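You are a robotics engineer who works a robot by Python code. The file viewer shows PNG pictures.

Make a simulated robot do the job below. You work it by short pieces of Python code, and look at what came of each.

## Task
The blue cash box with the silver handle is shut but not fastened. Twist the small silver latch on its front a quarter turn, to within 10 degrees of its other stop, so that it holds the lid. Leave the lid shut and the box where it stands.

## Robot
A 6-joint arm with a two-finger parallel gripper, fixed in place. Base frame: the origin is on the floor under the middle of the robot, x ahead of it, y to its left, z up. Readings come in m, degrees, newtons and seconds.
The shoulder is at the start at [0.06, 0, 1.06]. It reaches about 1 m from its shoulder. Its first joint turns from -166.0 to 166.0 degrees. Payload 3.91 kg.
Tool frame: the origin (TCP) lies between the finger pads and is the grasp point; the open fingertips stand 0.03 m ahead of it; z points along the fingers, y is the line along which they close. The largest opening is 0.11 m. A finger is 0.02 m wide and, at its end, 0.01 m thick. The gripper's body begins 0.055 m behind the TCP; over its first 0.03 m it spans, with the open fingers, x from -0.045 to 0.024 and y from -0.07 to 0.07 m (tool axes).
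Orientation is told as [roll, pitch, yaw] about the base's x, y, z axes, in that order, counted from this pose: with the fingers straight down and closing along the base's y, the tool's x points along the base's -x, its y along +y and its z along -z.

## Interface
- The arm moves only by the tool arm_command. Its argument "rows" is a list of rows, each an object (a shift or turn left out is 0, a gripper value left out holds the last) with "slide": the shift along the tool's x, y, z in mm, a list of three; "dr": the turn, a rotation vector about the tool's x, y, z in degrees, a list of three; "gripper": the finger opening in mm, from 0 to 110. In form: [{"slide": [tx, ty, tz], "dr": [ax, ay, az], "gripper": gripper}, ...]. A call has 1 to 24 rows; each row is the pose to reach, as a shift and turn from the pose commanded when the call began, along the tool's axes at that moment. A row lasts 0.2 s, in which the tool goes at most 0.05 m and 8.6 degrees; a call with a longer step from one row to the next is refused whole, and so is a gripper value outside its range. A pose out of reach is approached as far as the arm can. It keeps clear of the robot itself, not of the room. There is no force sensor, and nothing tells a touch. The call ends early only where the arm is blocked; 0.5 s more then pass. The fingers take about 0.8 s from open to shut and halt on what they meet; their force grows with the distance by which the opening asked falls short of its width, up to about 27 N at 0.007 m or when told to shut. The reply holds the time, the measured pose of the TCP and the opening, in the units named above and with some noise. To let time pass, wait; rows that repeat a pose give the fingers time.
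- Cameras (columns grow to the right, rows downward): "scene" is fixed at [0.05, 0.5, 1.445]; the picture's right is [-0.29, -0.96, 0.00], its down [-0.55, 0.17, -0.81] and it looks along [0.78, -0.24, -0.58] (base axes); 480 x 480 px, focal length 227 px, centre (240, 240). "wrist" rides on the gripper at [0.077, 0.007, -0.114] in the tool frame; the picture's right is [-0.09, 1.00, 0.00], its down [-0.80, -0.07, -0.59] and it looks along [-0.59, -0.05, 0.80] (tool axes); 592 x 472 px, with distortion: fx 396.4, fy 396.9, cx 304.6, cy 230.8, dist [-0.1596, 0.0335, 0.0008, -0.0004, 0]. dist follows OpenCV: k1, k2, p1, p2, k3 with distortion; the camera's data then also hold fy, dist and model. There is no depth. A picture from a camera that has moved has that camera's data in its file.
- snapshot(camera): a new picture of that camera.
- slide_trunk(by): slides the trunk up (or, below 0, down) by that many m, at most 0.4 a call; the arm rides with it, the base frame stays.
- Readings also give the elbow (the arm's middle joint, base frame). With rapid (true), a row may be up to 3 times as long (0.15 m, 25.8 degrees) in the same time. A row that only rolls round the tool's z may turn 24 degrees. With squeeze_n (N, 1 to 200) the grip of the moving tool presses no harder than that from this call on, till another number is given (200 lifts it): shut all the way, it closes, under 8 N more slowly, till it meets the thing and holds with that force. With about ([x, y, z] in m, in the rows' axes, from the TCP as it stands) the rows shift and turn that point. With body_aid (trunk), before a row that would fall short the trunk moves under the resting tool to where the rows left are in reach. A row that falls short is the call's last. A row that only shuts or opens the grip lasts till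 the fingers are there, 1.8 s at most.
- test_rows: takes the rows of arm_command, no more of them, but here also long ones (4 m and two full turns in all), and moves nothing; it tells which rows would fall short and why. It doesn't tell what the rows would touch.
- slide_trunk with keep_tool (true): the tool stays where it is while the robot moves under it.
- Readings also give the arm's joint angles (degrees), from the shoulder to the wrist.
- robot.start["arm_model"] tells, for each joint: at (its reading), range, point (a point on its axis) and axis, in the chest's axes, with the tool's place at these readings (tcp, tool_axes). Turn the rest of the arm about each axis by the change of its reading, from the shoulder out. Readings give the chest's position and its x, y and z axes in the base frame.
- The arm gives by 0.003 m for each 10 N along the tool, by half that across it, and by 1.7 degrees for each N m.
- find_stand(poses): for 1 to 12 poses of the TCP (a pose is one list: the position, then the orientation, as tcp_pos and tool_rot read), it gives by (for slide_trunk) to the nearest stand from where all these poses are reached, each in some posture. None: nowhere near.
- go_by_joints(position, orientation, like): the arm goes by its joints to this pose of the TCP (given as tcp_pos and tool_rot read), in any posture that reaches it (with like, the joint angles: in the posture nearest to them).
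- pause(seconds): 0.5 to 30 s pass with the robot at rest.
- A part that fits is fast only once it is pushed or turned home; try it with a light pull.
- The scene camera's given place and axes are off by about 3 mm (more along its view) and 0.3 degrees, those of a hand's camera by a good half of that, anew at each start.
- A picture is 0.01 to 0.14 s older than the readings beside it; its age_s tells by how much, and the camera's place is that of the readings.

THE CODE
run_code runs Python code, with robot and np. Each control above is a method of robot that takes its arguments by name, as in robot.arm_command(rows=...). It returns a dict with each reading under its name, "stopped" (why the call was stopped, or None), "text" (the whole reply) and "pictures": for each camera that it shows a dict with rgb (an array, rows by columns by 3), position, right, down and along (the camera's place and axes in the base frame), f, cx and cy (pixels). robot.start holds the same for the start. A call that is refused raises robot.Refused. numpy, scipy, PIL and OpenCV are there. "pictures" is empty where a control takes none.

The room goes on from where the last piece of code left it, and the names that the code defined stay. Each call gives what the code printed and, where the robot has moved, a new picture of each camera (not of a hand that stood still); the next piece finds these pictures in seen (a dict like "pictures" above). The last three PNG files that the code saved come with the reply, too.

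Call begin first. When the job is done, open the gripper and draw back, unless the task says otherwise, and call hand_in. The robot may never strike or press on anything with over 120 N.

Request:
begin()

```text
The code runs in /workdir/runs/start0.
time: 0.0
tcp_pos: [0.2231, 0.281, 1.1269]
tool_rot: [0.0, 0.0, 0.0]
opening: 0.1101
joint angles: [-71.5, 5.6, 0.0, 102.8, 0.0, 71.6, 71.5]
elbow: [0.0589, -0.0082, 1.4928]
trunk travel left (down, up): [-0.475, 0.065]
chest position: [-0.0006, 0.0016, 1.0601]
chest axes: [[1.0, 0.0, 0.0002], [0.0, 1.0, -0.0007], [-0.0002, 0.0007, 1.0]]
at 0 s; pictures: scene, wrist
```

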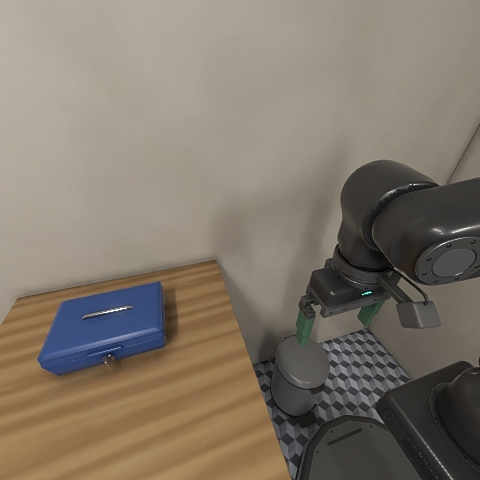

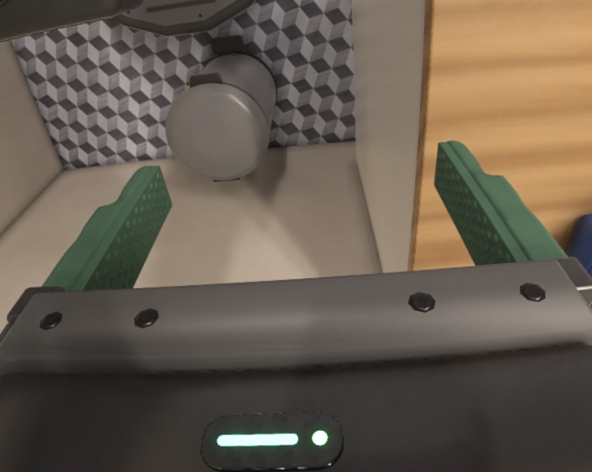

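```python
import numpy as np, cv2
from PIL import Image
s=robot.start
for k,v in s.items():
    if k!='pictures': print(k, v)
for c,p in s['pictures'].items():
    print(c,{k:v for k,v in p.items() if k!='rgb'})
im=s['pictures']['scene']['rgb']
Image.fromarray(im[260:400,20:200]).resize((1080,840),Image.BICUBIC).save('z.png')
```

```text
stopped None
text time: 0.0
tcp_pos: [0.2231, 0.281, 1.1269]
tool_rot: [0.0, 0.0, 0.0]
opening: 0.1101
joint angles: [-71.5, 5.6, 0.0, 102.8, 0.0, 71.6, 71.5]
elbow: [0.0589, -0.0082, 1.4928]
trunk travel left (down, up): [-0.475, 0.065]
chest position: [-0.0006, 0.0016, 1.0601]
chest axes: [[1.0, 0.0, 0.0002], [0.0, 1.0, -0.0007], [-0.0002, 0.0007, 1.0]]
time 0.0
tcp_pos [0.2231, 0.281, 1.1269]
tool_rot [0.0, 0.0, 0.0]
opening 0.1101
joint angles [-71.5, 5.6, 0.0, 102.8, 0.0, 71.6, 71.5]
elbow [0.0589, -0.0082, 1.4928]
trunk travel left (down, up) [-0.475, 0.065]
chest position [-0.0006, 0.0016, 1.0601]
chest axes [[1.0, 0.0, 0.0002], [0.0, 1.0, -0.0007], [-0.0002, 0.0007, 1.0]]
arm_model {'at': [-71.49, 5.58, 0.0, 102.79, 0.0, 71.62, 71.49], 'range': [[-164.0, 164.0], [-84.0, 118.0], [0.0, 0.0], [2.0, 152.0], [-164.0, 164.0], [-115.0, 115.0], [-172.0, 172.0]], 'point': [[0.0602, -0.0006, -0.1799], [0.0602, -0.0007, 0.0001], [0.0642, 0.0111, 0.1285], [0.0578, -0.0085, 0.4329], [0.0875, 0.0803, 0.3492], [0.2229, 0.28, 0.2722], [0.2229, 0.28, 0.2022]], 'axis': [[-0.0002, 0.0007, -1.0], [-0.9483, 0.3174, 0.0004], [0.0, 0.0, 0.0], [-0.9483, 0.3174, 0.0004], [0.3012, 0.9002, -0.3146], [-0.9483, 0.3174, 0.0004], [-0.0001, 0.0008, -1.0]], 'slides': [False, False, False, False, False, False, False], 'tcp': [0.2229, 0.2801, 0.0672], 'tool_axes': [[-1.0, 0.0, 0.0001], [0.0, 1.0, 0.0008], [-0.0001, 0.0008, -1.0]]}
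scene {'position': array([0.05 , 0.5  , 1.445]), 'right': array([-0.294 , -0.9558,  0.    ]), 'down': array([-0.5548,  0.1707, -0.8143]), 'along': array([ 0.7783, -0.2394, -0.5804]), 'f': 226.7, 'cx': 240.0, 'cy': 240.0, 'age_s': 0.071}
wrist {'position': array([0.1453, 0.2883, 1.2424]), 'right': array([ 8.770e-02,  9.961e-01, -6.000e-04]), 'down': array([ 0.8009, -0.0702,  0.5947]), 'along': array([ 0.5923, -0.0526, -0.804 ]), 'f': 396.4, 'cx': 304.6, 'cy': 230.8, 'fy': 396.9, 'dist': array([-0.1596,  0.0335,  0.0008, -0.0004,  0.    ]), 'model': 'radial', 'age_s': 0.035}
at 0 s; pictures: z.png
```

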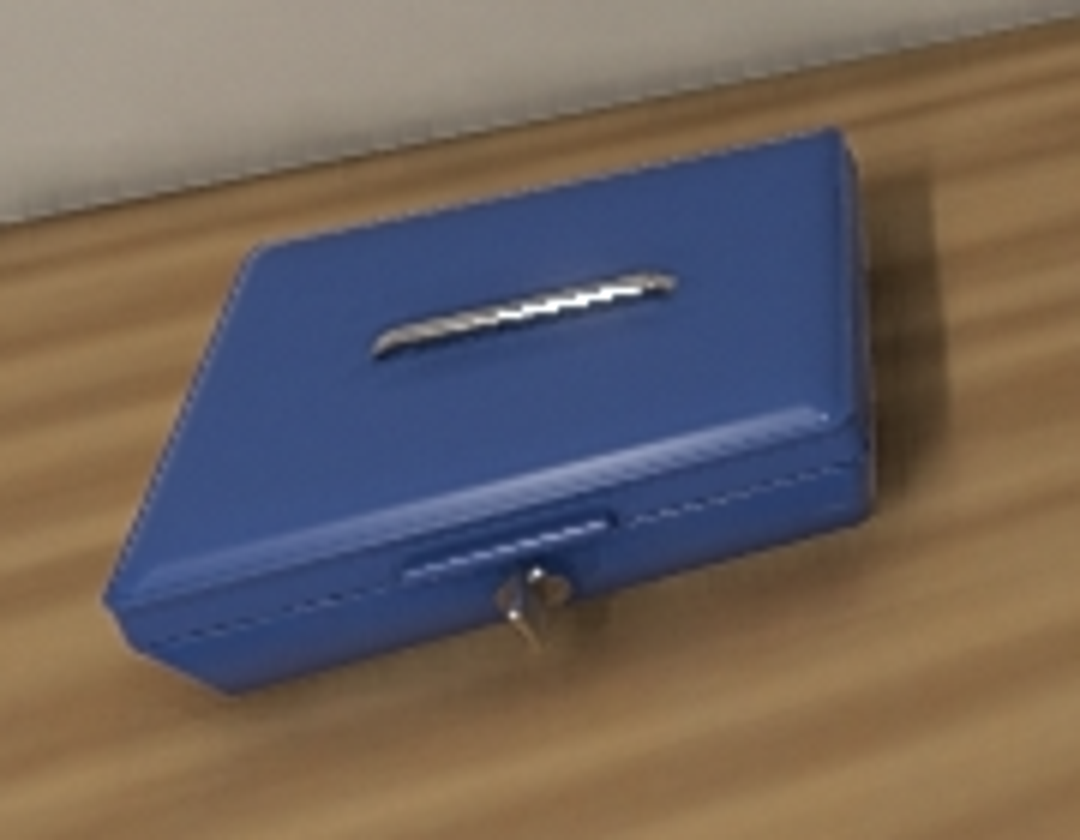

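```python
from scipy.spatial.transform import Rotation as Rot
R0=np.array([[-1,0,0],[0,1,0],[0,0,-1.]])
def rpy2R(r): return Rot.from_euler('xyz',r,degrees=True).as_matrix()@R0
def R2rpy(R): return Rot.from_matrix(R@R0.T).as_euler('xyz',degrees=True)
def Kof(p): return np.array([[p['f'],0,p['cx']],[0,p.get('fy',p['f']),p['cy']],[0,0,1.]])
def ray(p,uv):
    d=np.array(p.get('dist',np.zeros(5)),float)
    n=cv2.undistortPointsIter(np.array([[uv]],float),Kof(p),d,None,None,(3,100,1e-10))[0,0]
    v=n[0]*np.array(p['right'])+n[1]*np.array(p['down'])+np.array(p['along'])
    return np.array(p['position']),v/np.linalg.norm(v)
def proj(p,X):
    X=np.atleast_2d(X)-p['position']
    C=np.stack([X@p['right'],X@p['down'],X@p['along']],1)
    return cv2.projectPoints(C,np.zeros(3),np.zeros(3),Kof(p),np.array(p.get('dist',np.zeros(5)),float))[0][:,0]
def onz(p,uv,z):
    o,d=ray(p,uv); return o+d*(z-o[2])/d[2]
def tri(obs):
    A=np.zeros((3,3));b=np.zeros(3)
    for p,uv in obs:
        o,d=ray(p,uv);M=np.eye(3)-np.outer(d,d);A+=M;b+=M@o
    X=np.linalg.solve(A,b)
    return X,[np.round(proj(p,X)[0]-uv,1) for p,uv in obs]
S0=s['pictures']['scene'];W0=s['pictures']['wrist']
np.set_printoptions(precision=4,suppress=True)
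for z in [0.7,0.75,0.8,0.85,0.9,0.95,1.0]:
    print(z,onz(S0,(217,261),z),onz(S0,(290,478),z),onz(W0,(432,2),z),onz(W0,(414,266),z), 'latch',onz(S0,(109,360),z+0.04))
```

```text
0.7 [0.9096 0.3562 0.7   ] [0.118  0.3593 0.7   ] [0.2025 0.4439 0.7   ] [0.6429 0.4471 0.7   ] latch [0.5062 0.7811 0.74  ]
0.75 [0.8519 0.3658 0.75  ] [0.1134 0.3688 0.75  ] [0.1973 0.4296 0.75  ] [0.5971 0.4325 0.75  ] latch [0.4739 0.7612 0.79  ]
0.8 [0.7942 0.3755 0.8   ] [0.1089 0.3782 0.8   ] [0.192  0.4152 0.8   ] [0.5512 0.4178 0.8   ] latch [0.4415 0.7412 0.84  ]
0.85 [0.7365 0.3851 0.85  ] [0.1043 0.3877 0.85  ] [0.1867 0.4009 0.85  ] [0.5053 0.4032 0.85  ] latch [0.4091 0.7213 0.89  ]
0.9 [0.6789 0.3948 0.9   ] [0.0997 0.3971 0.9   ] [0.1814 0.3865 0.9   ] [0.4594 0.3886 0.9   ] latch [0.3768 0.7013 0.94  ]
0.95 [0.6212 0.4044 0.95  ] [0.0952 0.4065 0.95  ] [0.1762 0.3722 0.95  ] [0.4136 0.3739 0.95  ] latch [0.3444 0.6814 0.99  ]
1.0 [0.5635 0.4141 1.    ] [0.0906 0.416  1.    ] [0.1709 0.3578 1.    ] [0.3677 0.3593 1.    ] latch [0.3121 0.6615 1.04  ]
at 0 s; pictures: none, as the robot has not moved
```

```python
def zp(u,v): return (20+(u+.5)/6-.5,260+(v+.5)/6-.5)
for n,uv in dict(bl=(232,695),br=(868,520)).items(): print(n,onz(S0,zp(*uv),0.875))
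for z in [0.94,0.95,0.96,0.97]:
  print(z,[onz(S0,zp(*uv),z)[:2] for uv in [(105,600),(860,420),(255,248),(840,128)]])
print(onz(S0,(17,297),.875))
```

```text
bl [0.4147 0.836  0.875 ]
br [0.4153 0.5948 0.875 ]
0.94 [array([0.4244, 0.8531]), array([0.4189, 0.5857]), array([0.5934, 0.8517]), array([0.5932, 0.5906])]
0.95 [array([0.417 , 0.8461]), array([0.4116, 0.584 ]), array([0.5826, 0.8447]), array([0.5825, 0.5888])]
0.96 [array([0.4096, 0.8391]), array([0.4043, 0.5823]), array([0.5719, 0.8378]), array([0.5717, 0.587 ])]
0.97 [array([0.4022, 0.8321]), array([0.397 , 0.5806]), array([0.5611, 0.8308]), array([0.561 , 0.5852])]
[0.7237 1.0399 0.875 ]
at 0 s; pictures: none, as the robot has not moved
```

```python
cur={'p':np.array(s['tcp_pos']),'R':rpy2R(s['tool_rot'])}
last=s
def mkrows(poses,grip=None):
    rows=[]
    for p,R in poses:
        r={'slide':(cur['R'].T@(p-cur['p'])*1000).tolist(),'dr':Rot.from_matrix(cur['R'].T@R).as_rotvec(degrees=True).tolist()}
        if grip is not None: r['gripper']=grip
        rows.append(r)
    return rows
def interp(p,R,step=0.03,ang=6,p0=None,Ra=None):
    p0=cur['p'] if p0 is None else p0; Ra=cur['R'] if Ra is None else Ra
    p=np.array(p,float);rv=Rot.from_matrix(Ra.T@R).as_rotvec()
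    n=int(max(1,np.ceil(np.linalg.norm(p-p0)/step),np.ceil(np.degrees(np.linalg.norm(rv))/ang)))
    return [(p0+(p-p0)*i/n,Ra@Rot.from_rotvec(rv*i/n).as_matrix()) for i in range(1,n+1)]
def run(poses,grip=None,**kw):
    global last
    for i in range(0,len(poses),24):
        ch=poses[i:i+24]
        r=robot.arm_command(rows=mkrows(ch,grip),**kw);last=r
        pm=np.array(r['tcp_pos']);Rm=rpy2R(r['tool_rot'])
        if r['stopped']:
            print('STOPPED',r['text']);cur['p']=pm;cur['R']=Rm;return r
        cur['p'],cur['R']=ch[-1]
    print('t',r['time'],'tcp',pm,'rot',r['tool_rot'],'err mm',np.round((pm-cur['p'])*1000,1),'deg',np.round(Rot.from_matrix(Rm@cur['R'].T).as_rotvec(degrees=True),2),'open',r['opening'],'q',r['joint angles'])
    return r
def move(p,R=None,grip=None,step=0.03,ang=6,**kw):
    return run(interp(p,cur['R'] if R is None else R,step,ang),grip,**kw)
def test(poses):
    print(robot.test_rows(rows=mkrows(poses))['text'])
P=interp([0.31,0.71,1.06],rpy2R([0,-20,0]))
test(P)
```

```text
every row is in reach
at 0 s; pictures: scene, wrist
```

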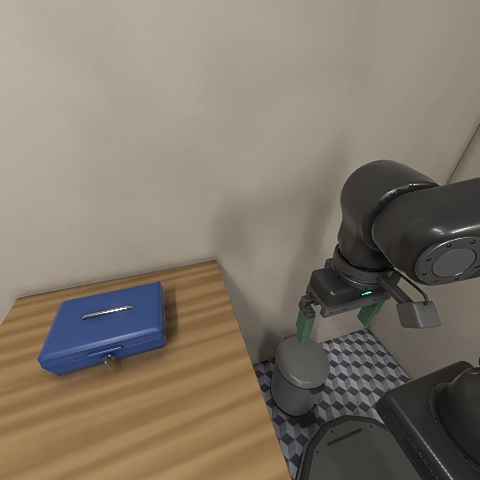

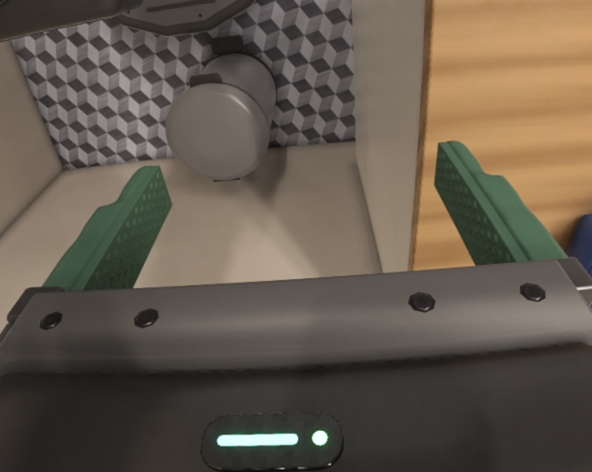

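```python
r=run(P)
```

```text
t 3.5 tcp [0.3098 0.7085 1.0604] rot [0.0, -19.7, -0.1] err mm [-0.2 -1.5  0.4] deg [ 0.   0.3 -0.1] open 0.1101 q [-80.5, 64.6, 0.0, 26.3, -19.6, 85.8, 81.5]
at 4 s; pictures: scene, wrist
```

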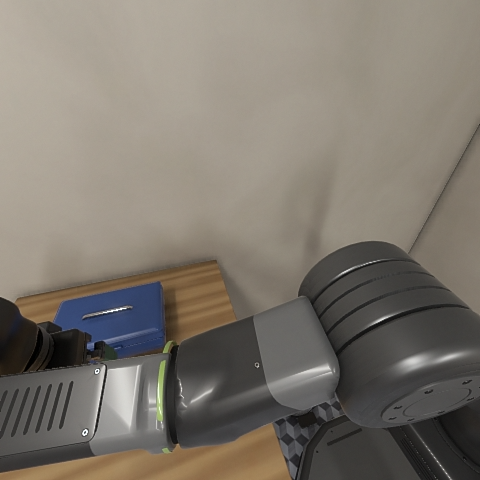

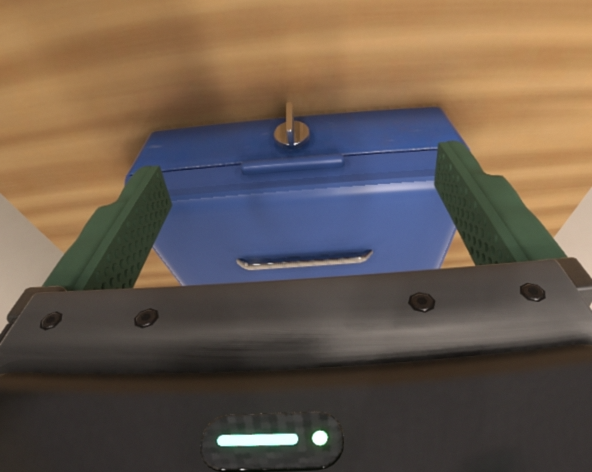

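```python
V={}
def snap(name):
    V[name]=robot.snapshot(camera='wrist')['pictures']['wrist'];return V[name]
def crop(p,X,h=60,k=8,fn=None,rot=False):
    c=proj(p,X)[0];u0=int(np.clip(c[0]-h,0,592-2*h));v0=int(np.clip(c[1]-h,0,472-2*h))
    im=Image.fromarray(p['rgb'][v0:v0+2*h,u0:u0+2*h]).resize((2*h*k,2*h*k),Image.BICUBIC)
    if fn: im.save(fn)
    print('crop origin',u0,v0,'k',k)
    return im
snap('a')
print(tri([(V['a'],(291,133)),(S0,zp(533,592))]))
r=move([0.33,0.71,0.97],rpy2R([0,-35,0]))
snap('b')
```

```text
(array([0.3744, 0.699 , 0.949 ]), [array([0.6, 1.3]), array([0.2, 0.4])])
t 5.4 tcp [0.3289 0.7105 0.9701] rot [0.2, -34.8, -0.2] err mm [-1.1  0.5  0.1] deg [ 0.16  0.2  -0.09] open 0.1101 q [-82.0, 68.6, 0.0, 39.4, -36.8, 70.5, 94.4]
at 5 s; pictures: scene, wrist
```

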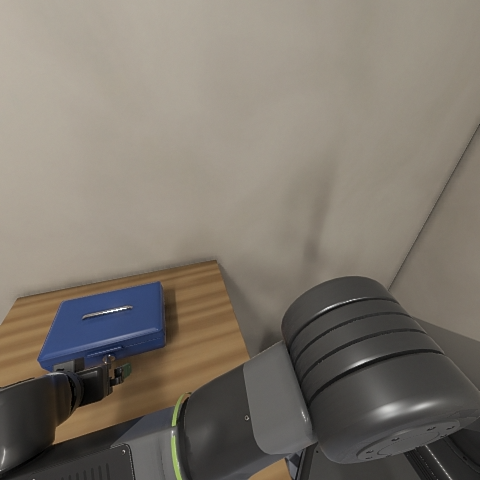

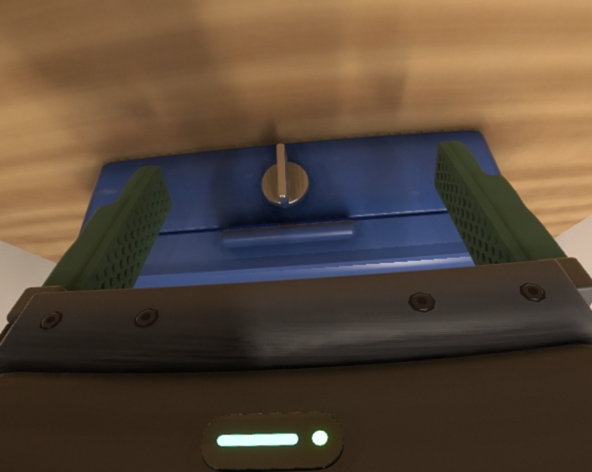

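```python
X,e=tri([(V['a'],(291,133)),(V['b'],(285,183)),(S0,zp(533,592))]);print(X,e)
print(tri([(V['a'],(291,133)),(V['b'],(285,183))]))
print('bl',tri([(V['a'],(441,108)),(V['b'],(479,131)),(S0,zp(232,695))]))
print('br',tri([(V['a'],(153,131)),(V['b'],(104,163)),(S0,zp(868,520))]))
crop(V['a'],X,50,8,'a.png');crop(V['b'],X,50,8,'b.png')
```

```text
[0.3826 0.7003 0.9357] [array([ 3.7, -3.2]), array([3., 7.]), array([2.1, 0.1])]
(array([0.394 , 0.6972, 0.926 ]), [array([0.8, 0. ]), array([-1.,  0.])])
bl (array([0.3979, 0.8143, 0.9023]), [array([ 2.8, -2.9]), array([5.1, 3.7]), array([ 3. , -1.1])])
br (array([0.3956, 0.5882, 0.9036]), [array([ 1.7, -2. ]), array([1.2, 4.2]), array([0.8, 0.3])])
crop origin 244 79 k 8
crop origin 237 140 k 8
at 5 s; pictures: a.png, b.png
```

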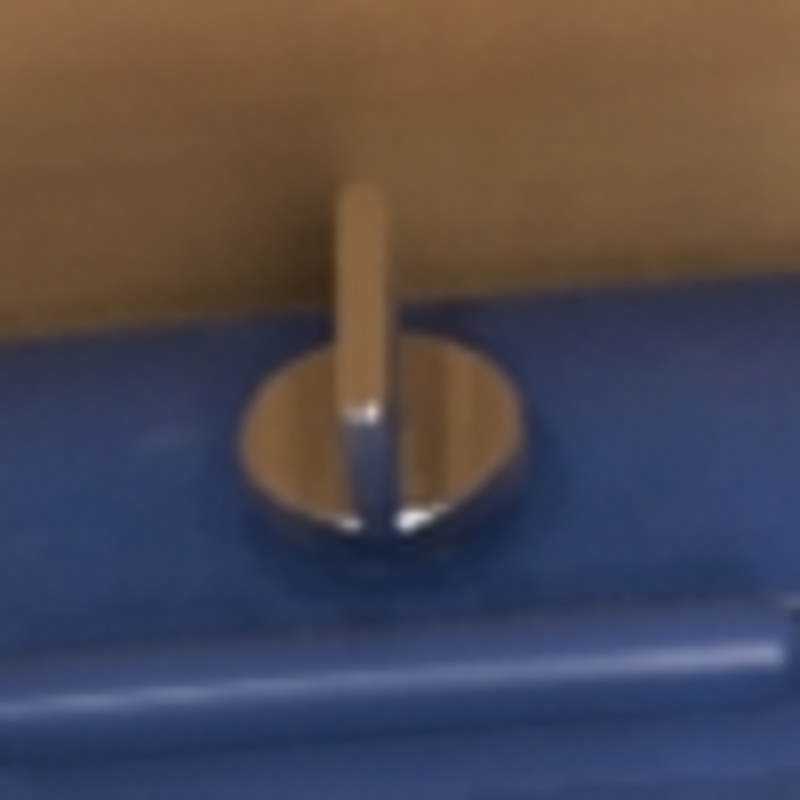

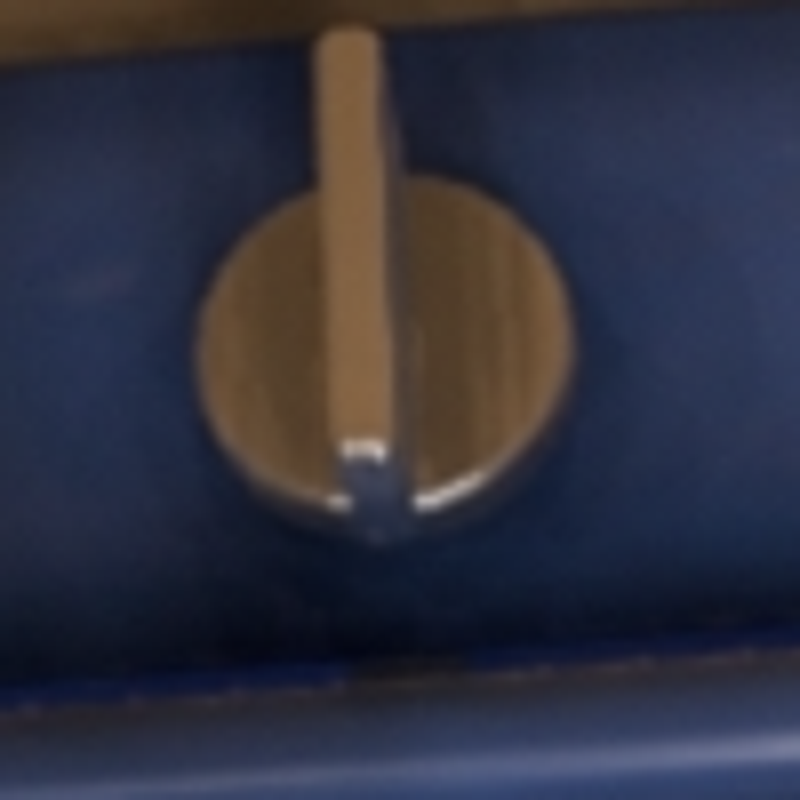

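```python
L=np.array([0.388,0.698,0.928])
r=move([0.315,0.655,0.99],rpy2R([0,-25,35]));snap('c')
r=move([0.31,0.70,0.99],rpy2R([0,-25,0]))
P=interp([0.315,0.745,0.99],rpy2R([0,-25,-35]));test(P)
r=run(P);snap('d')
crop(V['c'],L,50,8,'a.png');crop(V['d'],L,50,8,'b.png')
Image.fromarray(V['c']['rgb']).save('c.png')
```

```text
t 7.2 tcp [0.3148 0.6537 0.9923] rot [-0.2, -25.2, 34.8] err mm [-0.2 -1.3  2.3] deg [-0.03 -0.27 -0.28] open 0.1101 q [-78.6, 53.2, 0.0, 62.7, -23.5, 47.8, 57.2]
t 9.0 tcp [0.3086 0.6991 0.9896] rot [-0.1, -24.9, 0.0] err mm [-1.4 -0.9 -0.4] deg [-0.09  0.1  -0.04] open 0.1101 q [-81.6, 65.2, 0.0, 38.7, -25.7, 73.8, 88.3]
would fall short: row 5, 6 (row 5: joint 3 at its end (1 is at the shoulder); short by 0.008 m and 5.0 degrees; no clear posture reaches the last pose from here; it does with the tool turned by [28.0, 6.0, 9.0] degrees about the base axes; with body_aid the robot looks for a place from which the rows are in reach)
t 11.0 tcp [0.3126 0.7292 0.9885] rot [-0.1, -24.9, -23.4] err mm [ -2.4 -15.8  -1.5] deg [-0.03  0.13 11.56] open 0.1101 q [-81.5, 81.1, 0.0, 5.1, -24.3, 99.6, 102.1]
crop origin 249 145 k 8
crop origin 261 146 k 8
at 11 s; pictures: scene, wrist, a.png, b.png, c.png
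```

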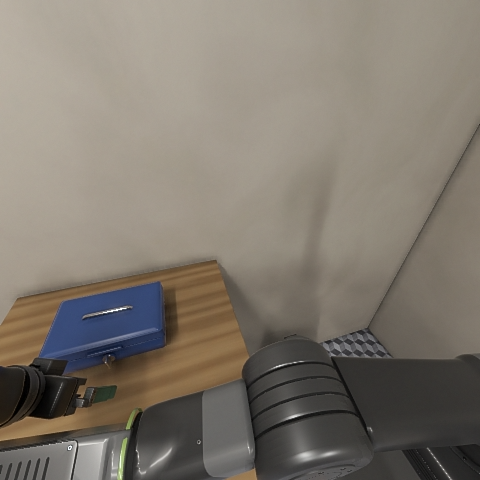

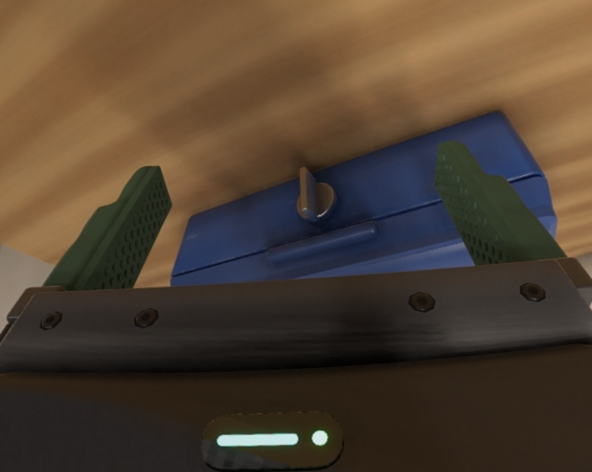

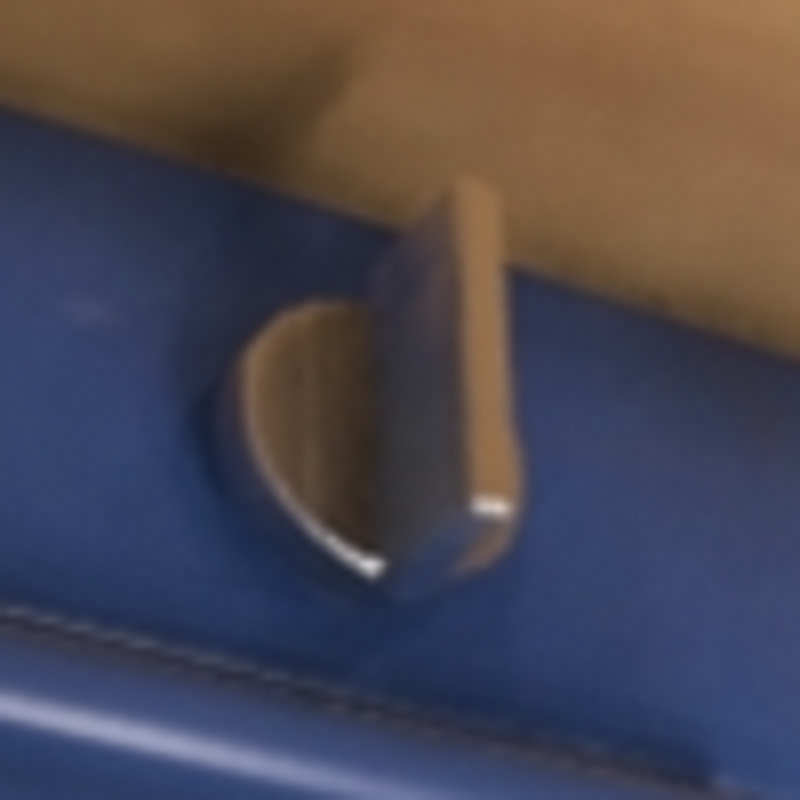

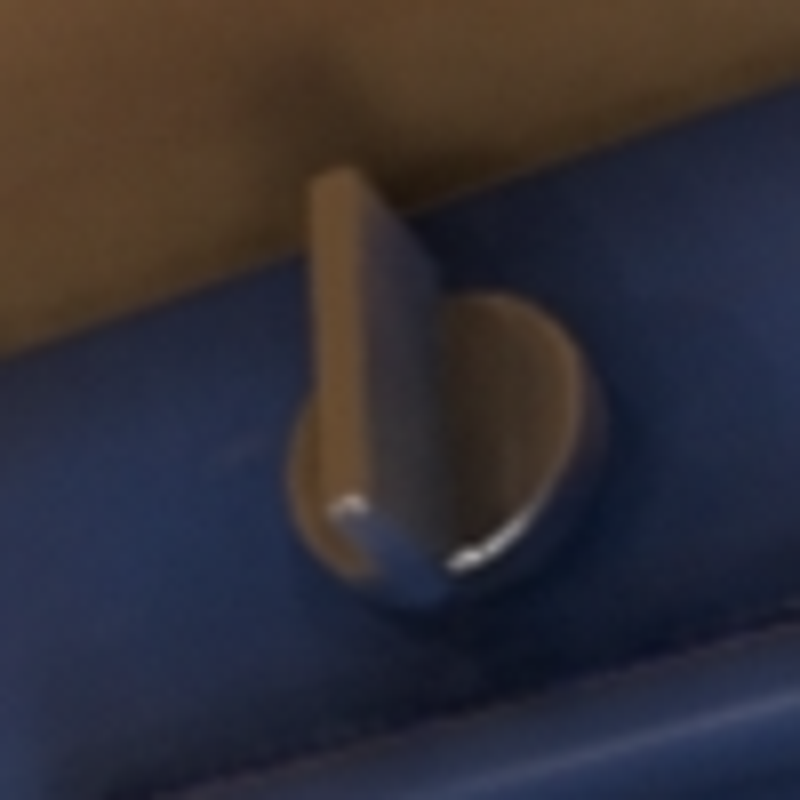

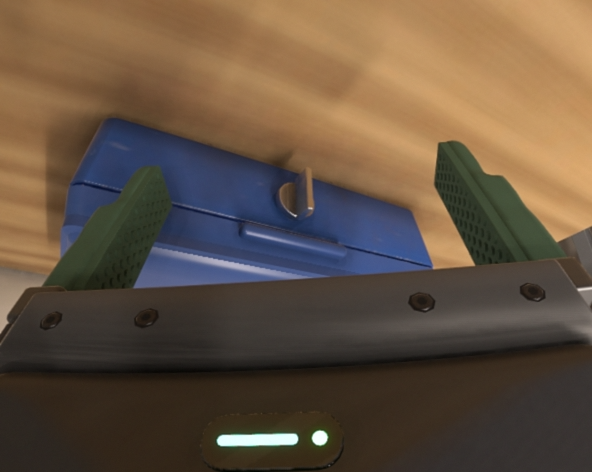

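```python
print(last['text'])
cur['p']=np.array(last['tcp_pos']);cur['R']=rpy2R(last['tool_rot'])
def cp(o,u,v,k=8): return (o[0]+(u+.5)/k-.5,o[1]+(v+.5)/k-.5)
oa,ob,oc,od=(244,79),(237,140),(249,145),(261,146)
top=tri([(V['a'],cp(oa,362,410)),(V['b'],cp(ob,364,448)),(V['c'],cp(oc,490,505)),(V['d'],cp(od,348,505))]);print('top outer',top)
bot=tri([(V['a'],cp(oa,362,185)),(V['b'],cp(ob,346,30)),(V['c'],cp(oc,478,180)),(V['d'],cp(od,333,173))]);print('bot outer',bot)
print('top inner',tri([(V['a'],cp(oa,378,540)),(V['b'],cp(ob,382,535)),(V['c'],cp(oc,405,595)),(V['d'],cp(od,428,598))]))
print('disc',tri([(V['a'],cp(oa,382,432)),(V['b'],cp(ob,386,342)),(V['c'],cp(oc,385,442)),(V['d'],cp(od,436,440))]))
print('bl',tri([(V['a'],(441,108)),(V['b'],(479,131)),(V['d'],(500,111)),(V['c'],(411,209))]))
print('br',tri([(V['a'],(153,131)),(V['b'],(104,163)),(V['d'],(190,216)),(V['c'],(108,117))]))
print('lipL',tri([(V['a'],(343,160)),(V['b'],(354,230)),(V['d'],(377,230)),(V['c'],(347,251))]))
print('lipR',tri([(V['a'],(242,167)),(V['b'],(222,240)),(V['d'],(267,257)),(V['c'],(240,231))]))
```

```text
time: 11.0
tcp_pos: [0.3126, 0.7292, 0.9885]
tool_rot: [-0.1, -24.9, -23.4]
opening: 0.1101
joint angles: [-81.5, 81.1, 0.0, 5.1, -24.3, 99.6, 102.1]
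elbow: [0.1198, 0.4134, 1.1769]
out of reach, approached as far as the arm can: row 5 (row 5: joint 3 at its end (1 is at the shoulder); short by 0.008 m and 6.0 degrees)
joints allow a turn about the tool's z of: [70.0, -270.0]
trunk travel left (down, up): [-0.475, 0.065]
chest position: [0.0007, 0.003, 1.0604]
chest axes: [[1.0, 0.0, 0.0], [0.0, 1.0, -0.0028], [0.0, 0.0028, 1.0]]
top outer (array([0.3771, 0.6977, 0.9421]), [array([1.3, 0.6]), array([-0.1,  2. ]), array([-0.3, -1.5]), array([-0.8, -0.8])])
bot outer (array([0.3767, 0.6978, 0.9129]), [array([1. , 0.5]), array([0.4, 2.1]), array([-0.3, -1.6]), array([-0.8, -0.7])])
top inner (array([0.3902, 0.6975, 0.943 ]), [array([ 1.1, -0.5]), array([0.5, 2.8]), array([-1.1, -1.2]), array([-0.7, -0.9])])
disc (array([0.3923, 0.6979, 0.9279]), [array([1.2, 0.3]), array([0.1, 2.3]), array([-0.4, -1.4]), array([-0.8, -1.1])])
bl (array([0.407 , 0.8163, 0.8946]), [array([ 0.8, -0.1]), array([0.6, 0.7]), array([-1.3, -1.2]), array([-0.7,  0.4])])
br (array([0.4052, 0.581 , 0.8958]), [array([-0.3,  1.4]), array([0.4, 1.6]), array([-0.1, -0.6]), array([ 1.1, -2.7])])
lipL (array([0.3931, 0.7327, 0.9573]), [array([ 2.1, -0.5]), array([1. , 2.1]), array([-2.7, -2.8]), array([-1.9,  1.2])])
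lipR (array([0.3939, 0.663 , 0.957 ]), [array([0.2, 1.5]), array([-0.7,  1.8]), array([ 0.2, -0.6]), array([ 1. , -2.6])])
at 11 s; pictures: none, as the robot has not moved
```

```python
Image.fromarray(S0['rgb'][230:360,280:450]).resize((170*6,130*6),Image.BICUBIC).save('z.png')
Image.fromarray(seen['scene']['rgb'][330:440,0:150]).resize((150*7,110*7),Image.BICUBIC).save('z2.png')
# table height by photo-consistency of the wood between views
def samp(p,X):
    uv=proj(p,X).astype(np.float32)
    g=p['rgb'].astype(np.float32).sum(2)
    return cv2.remap(g,uv[:,0].reshape(n1,n2),uv[:,1].reshape(n1,n2),cv2.INTER_LINEAR,borderValue=np.nan)
xs=np.arange(0.29,0.385,0.001);ys=np.arange(0.62,0.78,0.001);n1,n2=len(xs),len(ys)
GX,GY=np.meshgrid(xs,ys,indexing='ij')
from scipy.ndimage import gaussian_filter as gf
for z in np.arange(0.875,0.912,0.003):
    X=np.stack([GX.ravel(),GY.ravel(),np.full(GX.size,z)],1)
    I={}
    for k in 'abcd':
        a=np.log(samp(V[k],X));m=np.isfinite(a);a=np.where(m,a,0)
        I[k]=np.where(m,gf(a,1.5)/np.maximum(gf(m*1.,1.5),1e-6)-gf(a,6)/np.maximum(gf(m*1.,6),1e-6),np.nan)
    out=[]
    for a,b in ['ab','ac','ad','cd','bc']:
        m=np.isfinite(I[a])&np.isfinite(I[b])&(GX<0.36);out.append(np.corrcoef(I[a][m],I[b][m])[0,1])
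    print(round(z,3),np.round(out,2))
```

```text
0.875 [0.33 0.62 0.74 0.78 0.5 ]
0.878 [0.49 0.67 0.76 0.81 0.61]
0.881 [0.59 0.69 0.76 0.83 0.71]
0.884 [0.65 0.7  0.77 0.83 0.76]
0.887 [0.72 0.73 0.79 0.82 0.77]
0.89 [0.75 0.66 0.81 0.71 0.65]
0.893 [0.7  0.47 0.82 0.48 0.41]
0.896 [0.56 0.4  0.81 0.38 0.27]
0.899 [0.39 0.36 0.79 0.32 0.16]
0.902 [0.2  0.31 0.74 0.27 0.08]
0.905 [0.02 0.27 0.67 0.23 0.02]
0.908 [-0.14  0.24  0.58  0.2  -0.03]
0.911 [-0.27  0.22  0.3   0.12 -0.09]
at 11 s; pictures: z.png, z2.png
```

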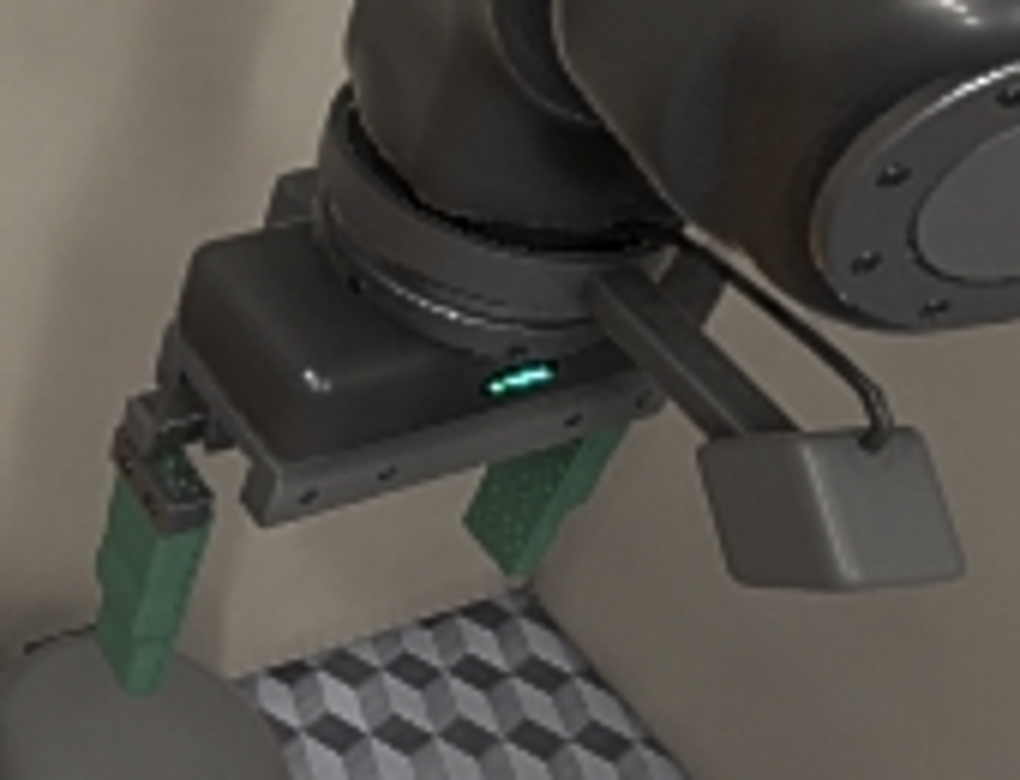

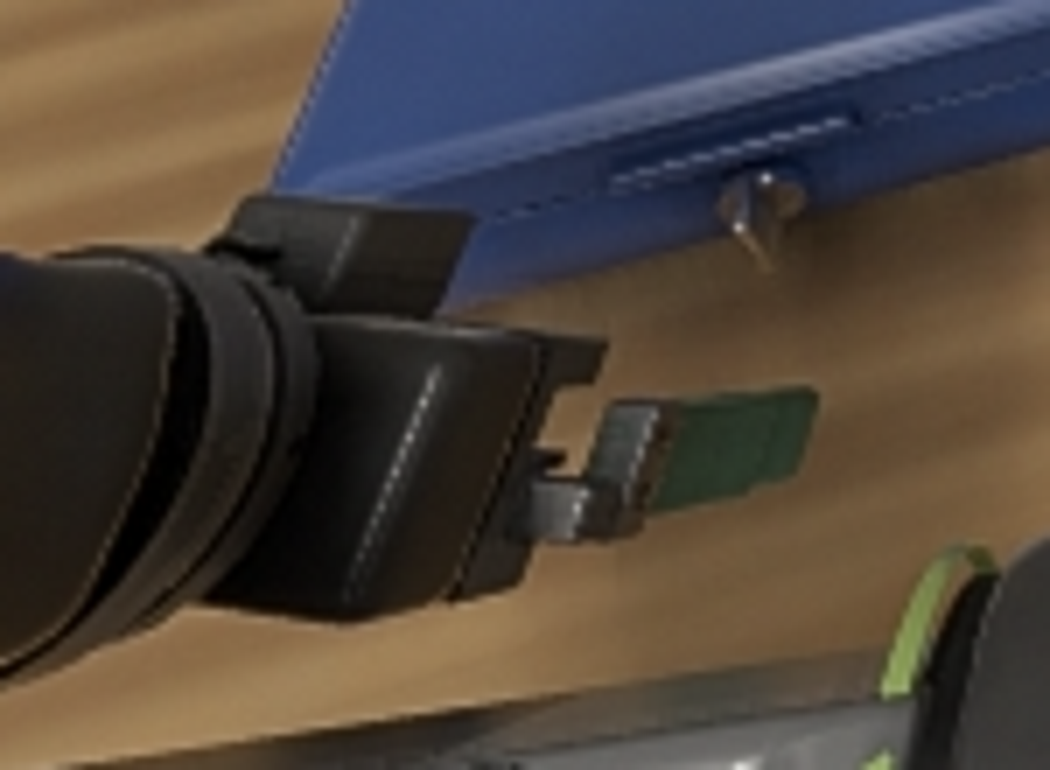

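```python
def totool(p,rd):
    R=rpy2R(rd['tool_rot']);t=np.array(rd['tcp_pos']);q=dict(p)
    q['position']=R.T@(p['position']-t)
    for k in ['right','down','along']: q[k]=R.T@p[k]
    return q
WT=totool(W0,s);print(WT['position'])
for uv in [(30,290),(560,260)]: print(onz(WT,uv,-0.055))
for uv in [(160,167),(172,205),(440,143),(436,185)]: print(onz(WT,uv,0.03))
def Rt(alpha,phi=0,az=0):
    # fingers point along +x, alpha below the horizontal; phi roll about own z (clockwise as seen from the robot), az yaw
    return Rot.from_euler('z',az,degrees=True).as_matrix()@rpy2R([0,-(90-alpha),0])@Rot.from_euler('z',phi,degrees=True).as_matrix()
r=move([0.31,0.70,0.99],rpy2R([0,-25,0]))
r=move([0.325,0.698,0.965],Rt(45),grip=20)
r=robot.pause(seconds=1);print(r['text'])
```

```text
[ 0.0778  0.0073 -0.1155]
[ 0.0217 -0.0625 -0.055 ]
[ 0.0206  0.0578 -0.055 ]
[ 0.0089 -0.0595  0.03  ]
[-0.0101 -0.0595  0.03  ]
[0.0095 0.0558 0.03  ]
[-0.01   0.056  0.03 ]
t 13.0 tcp [0.3099 0.7006 0.991 ] rot [0.1, -25.1, -0.3] err mm [-0.1  0.6  1. ] deg [ 0.09 -0.1  -0.26] open 0.1101 q [-81.5, 65.4, 0.0, 38.2, -25.9, 73.9, 88.5]
t 14.2 tcp [0.3243 0.6998 0.9669] rot [0.0, -45.1, -0.2] err mm [-0.7  1.8  1.9] deg [-0.  -0.1 -0.2] open 0.0204 q [-83.7, 68.1, 0.0, 47.1, -49.3, 68.3, 104.7]
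time: 15.2
tcp_pos: [0.3245, 0.6996, 0.9671]
tool_rot: [0.0, -45.1, -0.2]
opening: 0.0204
joint angles: [-83.7, 68.1, 0.0, 47.1, -49.2, 68.3, 104.6]
elbow: [0.1031, 0.3761, 1.266]
trunk travel left (down, up): [-0.475, 0.065]
chest position: [0.0006, 0.0028, 1.0604]
chest axes: [[1.0, 0.0, 0.0001], [0.0, 1.0, -0.0027], [-0.0001, 0.0027, 1.0]]
at 15 s; pictures: scene, wrist
```

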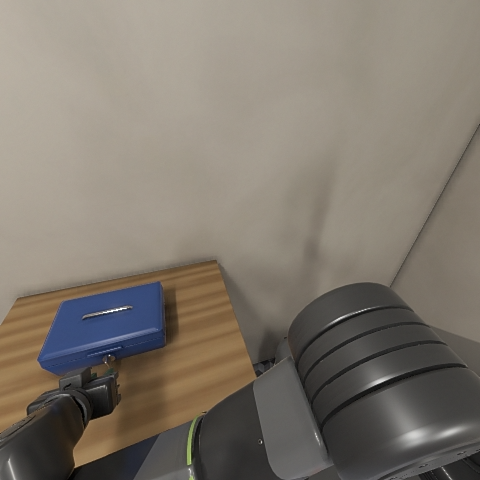

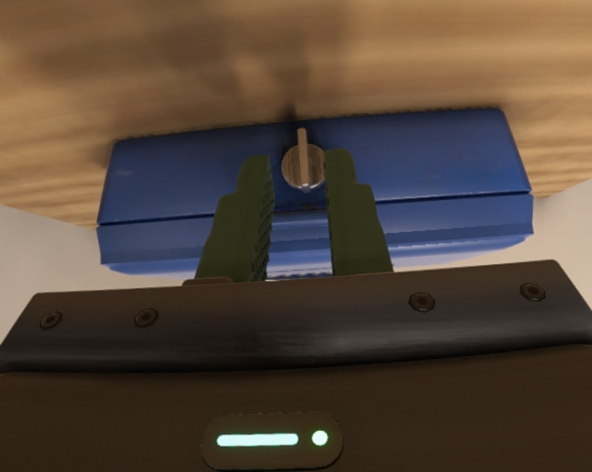

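```python
snap('e');rd_e=r
oe=(250,120)
Image.fromarray(V['e']['rgb'][120:220,230:370]).resize((140*8,800),Image.BICUBIC).save('a.png')
Image.fromarray(np.hstack([W0['rgb'][130:230,110:190],W0['rgb'][130:230,415:495]])).resize((160*7,700),Image.BICUBIC).save('b.png')
```

```text
at 15 s; pictures: a.png, b.png
```

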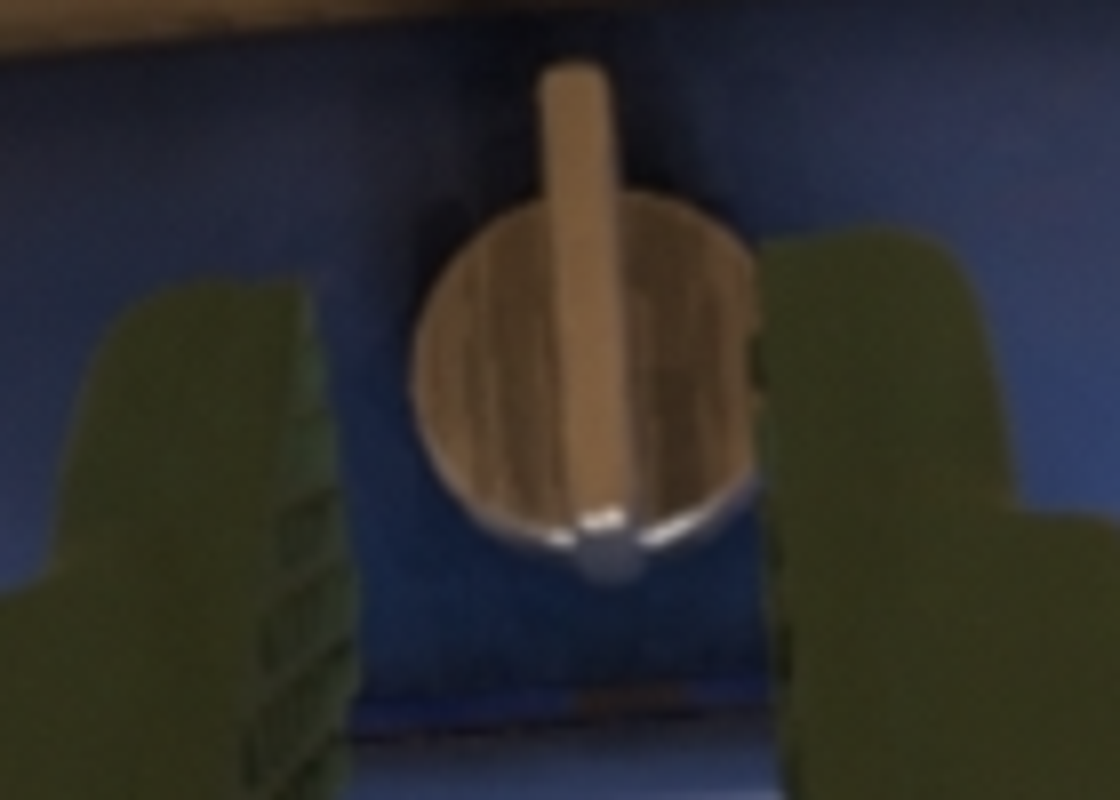

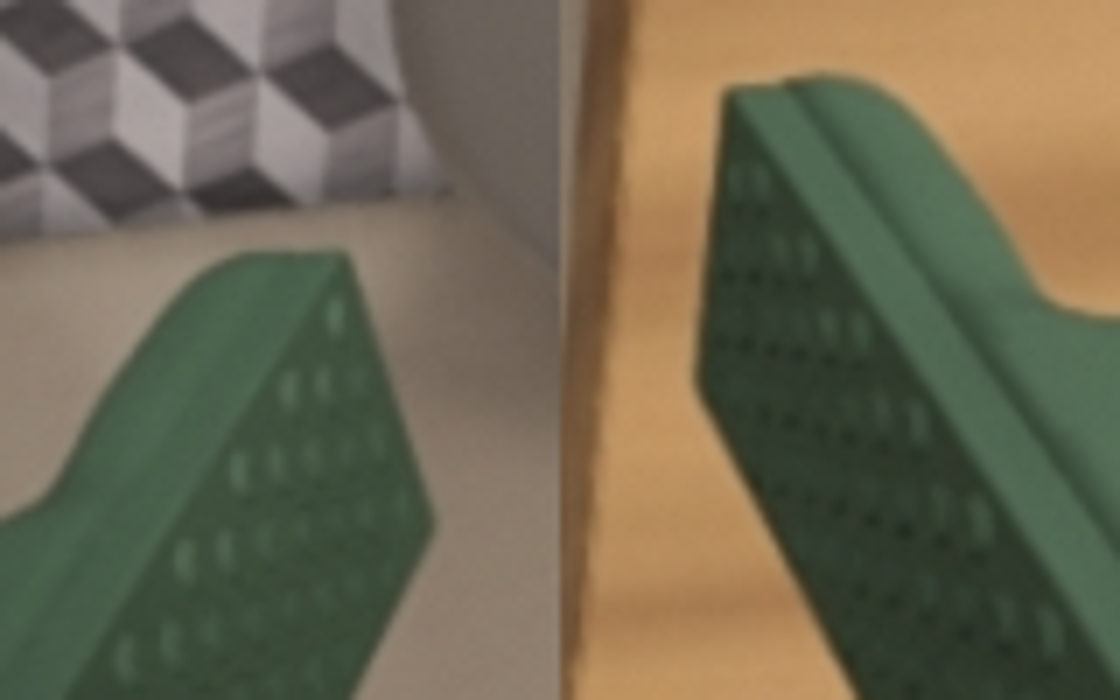

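```python
from scipy.optimize import least_squares
oe=(230,120)
def corr(p,x):
    q=dict(p);B=np.stack([p['right'],p['down'],p['along']],1)
    q['position']=p['position']+B@x[:3];B2=B@Rot.from_rotvec(x[3:6]).as_matrix()
    q['right'],q['down'],q['along']=B2.T
    return q
obs={'top':[('a',cp(oa,362,410)),('b',cp(ob,364,448)),('c',cp(oc,490,505)),('d',cp(od,348,505)),('e',cp(oe,602,518))],
'bot':[('a',cp(oa,362,185)),('b',cp(ob,346,30)),('c',cp(oc,478,180)),('d',cp(od,333,173)),('e',cp(oe,572,65))],
'disc':[('a',cp(oa,382,432)),('b',cp(ob,386,342)),('c',cp(oc,385,442)),('d',cp(od,436,440)),('e',cp(oe,604,368))],
'bl':[('a',(441,108)),('b',(479,131)),('d',(500,111)),('c',(411,209)),('e',(501,109))],
'br':[('a',(153,131)),('b',(104,163)),('d',(190,216)),('c',(108,117)),('e',(116,141))]}
names=list(obs)
def res(x):
    out=[x[:3]/[0.0015,0.0015,0.003],x[3:6]/np.radians(0.2)]
    g,zt,w=x[6:9]
    q=corr(WT,x)
    for op,sx,sy,uv in [(0.1101,1,-1,(159.1,165.7)),(0.1101,-1,-1,(171.7,204.4)),(0.1101,1,1,(438.1,142.4)),(0.1101,-1,1,(434,184.5)),(0.0204,1,-1,(267.7,155.2)),(0.0204,1,1,(324.4,149.6))]:
        out.append((proj(q,[sx*w,sy*(op/2+g),zt])[0]-uv)/0.5)
    out.append([g/0.001,(zt-0.03)/0.001,(w-0.01)/0.001])
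    for i,n in enumerate(names):
        for k,uv in obs[n]: out.append((proj(corr(V[k],x),x[9+3*i:12+3*i])[0]-uv)/(1 if i<3 else 2))
    return np.concatenate(out)
x0=np.concatenate([np.zeros(6),[0,0.03,0.01]]+[tri([(V[k],uv) for k,uv in obs[n]])[0] for n in names])
f=least_squares(res,x0,x_scale=0.001);HE=f.x[:6]
print(HE[:3]*1000,np.degrees(HE[3:]),f.x[6:9]);print(dict(zip(names,f.x[9:].reshape(-1,3))));print(np.round(f.fun,1))
```

```text
[ 1.8578 -0.1548  2.9924] [0.0321 0.0895 0.1021] [0.001  0.0293 0.0095]
{'top': array([0.3769, 0.7003, 0.9427]), 'bot': array([0.3765, 0.7003, 0.9138]), 'disc': array([0.392 , 0.7004, 0.9286]), 'bl': array([0.4056, 0.8167, 0.8971]), 'br': array([0.4056, 0.5848, 0.8965])}
[ 1.2 -0.1  1.   0.2  0.4  0.5  0.2 -0.7  0.1  0.3  0.2 -0.  -0.2 -0.3
  0.1 -0.7  0.3  1.1  1.  -0.7 -0.5  1.3 -0.1  0.2  2.6 -0.1  0.5 -0.9
 -1.1 -0.7 -1.9  0.9 -0.1  0.5  2.4 -0.3  0.4 -1.  -1.2 -0.5 -1.5  1.1
 -0.3  0.3  2.7 -0.4  0.4 -0.9 -1.5 -0.6 -1.5  0.3 -0.3  0.6  0.9 -0.5
 -0.7 -0.3  1.2 -0.6 -0.8 -0.1  0.8  0.1  1.1 -0.1 -0.2  0.6 -0.  -0.5
 -1.1]
at 15 s; pictures: none, as the robot has not moved
```

```python
AX=np.array([0.3845,0.7003,0.9283])
def pose_tip(tip,R): return np.array(tip)-0.03*R[:,2],R
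R1=Rt(35)
p1,_=pose_tip(AX+[0,0,-0.003],R1)
pre=p1-0.022*R1[:,2]
test(interp(pre,R1))
r=move(pre,R1,grip=16,step=0.008,ang=3)
def look(name=None,fn='a.png'):
    p=robot.snapshot(camera='wrist')['pictures']['wrist']
    if name: V[name]=p
    Image.fromarray(p['rgb'][100:240,215:385]).resize((170*6,140*6),Image.BICUBIC).save(fn);return p
look('f');
```

```text
every row is in reach
t 16.4 tcp [0.3436 0.7001 0.9572] rot [0.0, -55.0, -0.3] err mm [ 1.7 -0.2  2.1] deg [-0.  -0.  -0.3] open 0.0163 q [-83.2, 71.0, 0.0, 48.4, -60.8, 68.7, 111.9]
at 16 s; pictures: scene, wrist, a.png
```

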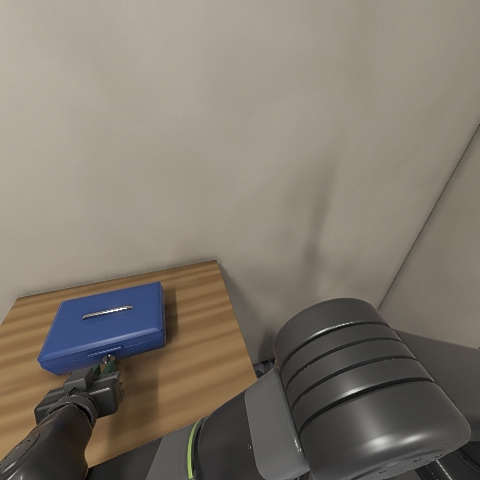

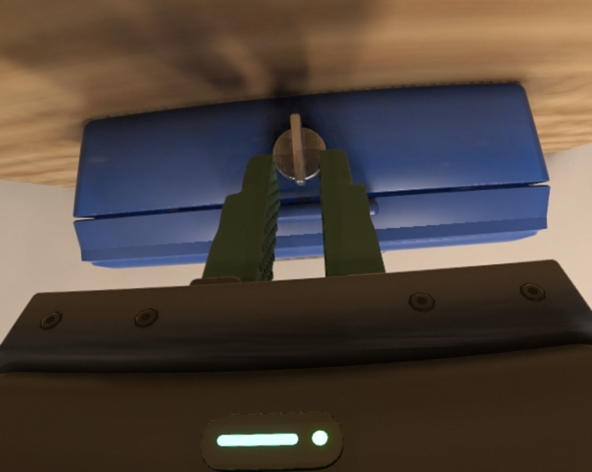

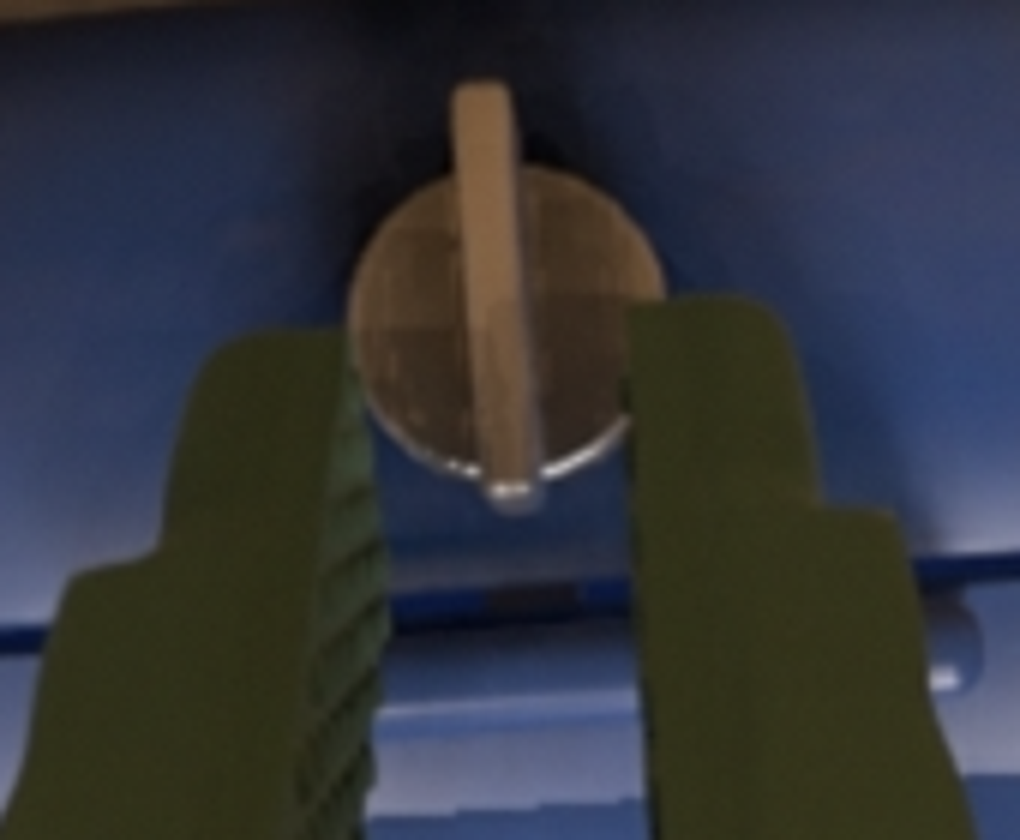

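```python
def meas(n=1):
    r=robot.pause(seconds=0.5);return np.array(r['tcp_pos']),rpy2R(r['tool_rot']),r
def rebase():
    p,R,r=meas();cur['p']=p;cur['R']=R;return r
rebase()
r=move(p1-0.003*R1[:,2],R1,step=0.004)
rebase()
r=move(p1,R1,step=0.002)
look('g');
```

```text
t 18.3 tcp [0.3563 0.7015 0.9443] rot [0.7, -55.1, -0.3] err mm [-1.2  1.2  0.1] deg [ 0.4  -0.1   0.27] open 0.0163 q [-82.1, 72.2, 0.0, 48.2, -62.0, 66.7, 112.5]
t 19.4 tcp [0.3587 0.6999 0.9408] rot [-0.3, -54.9, -0.1] err mm [-1.2 -0.4 -1.7] deg [-0.17  0.1  -0.35] open 0.0163 q [-81.9, 72.5, 0.0, 47.6, -61.5, 67.4, 111.8]
at 19 s; pictures: scene, wrist, a.png
```

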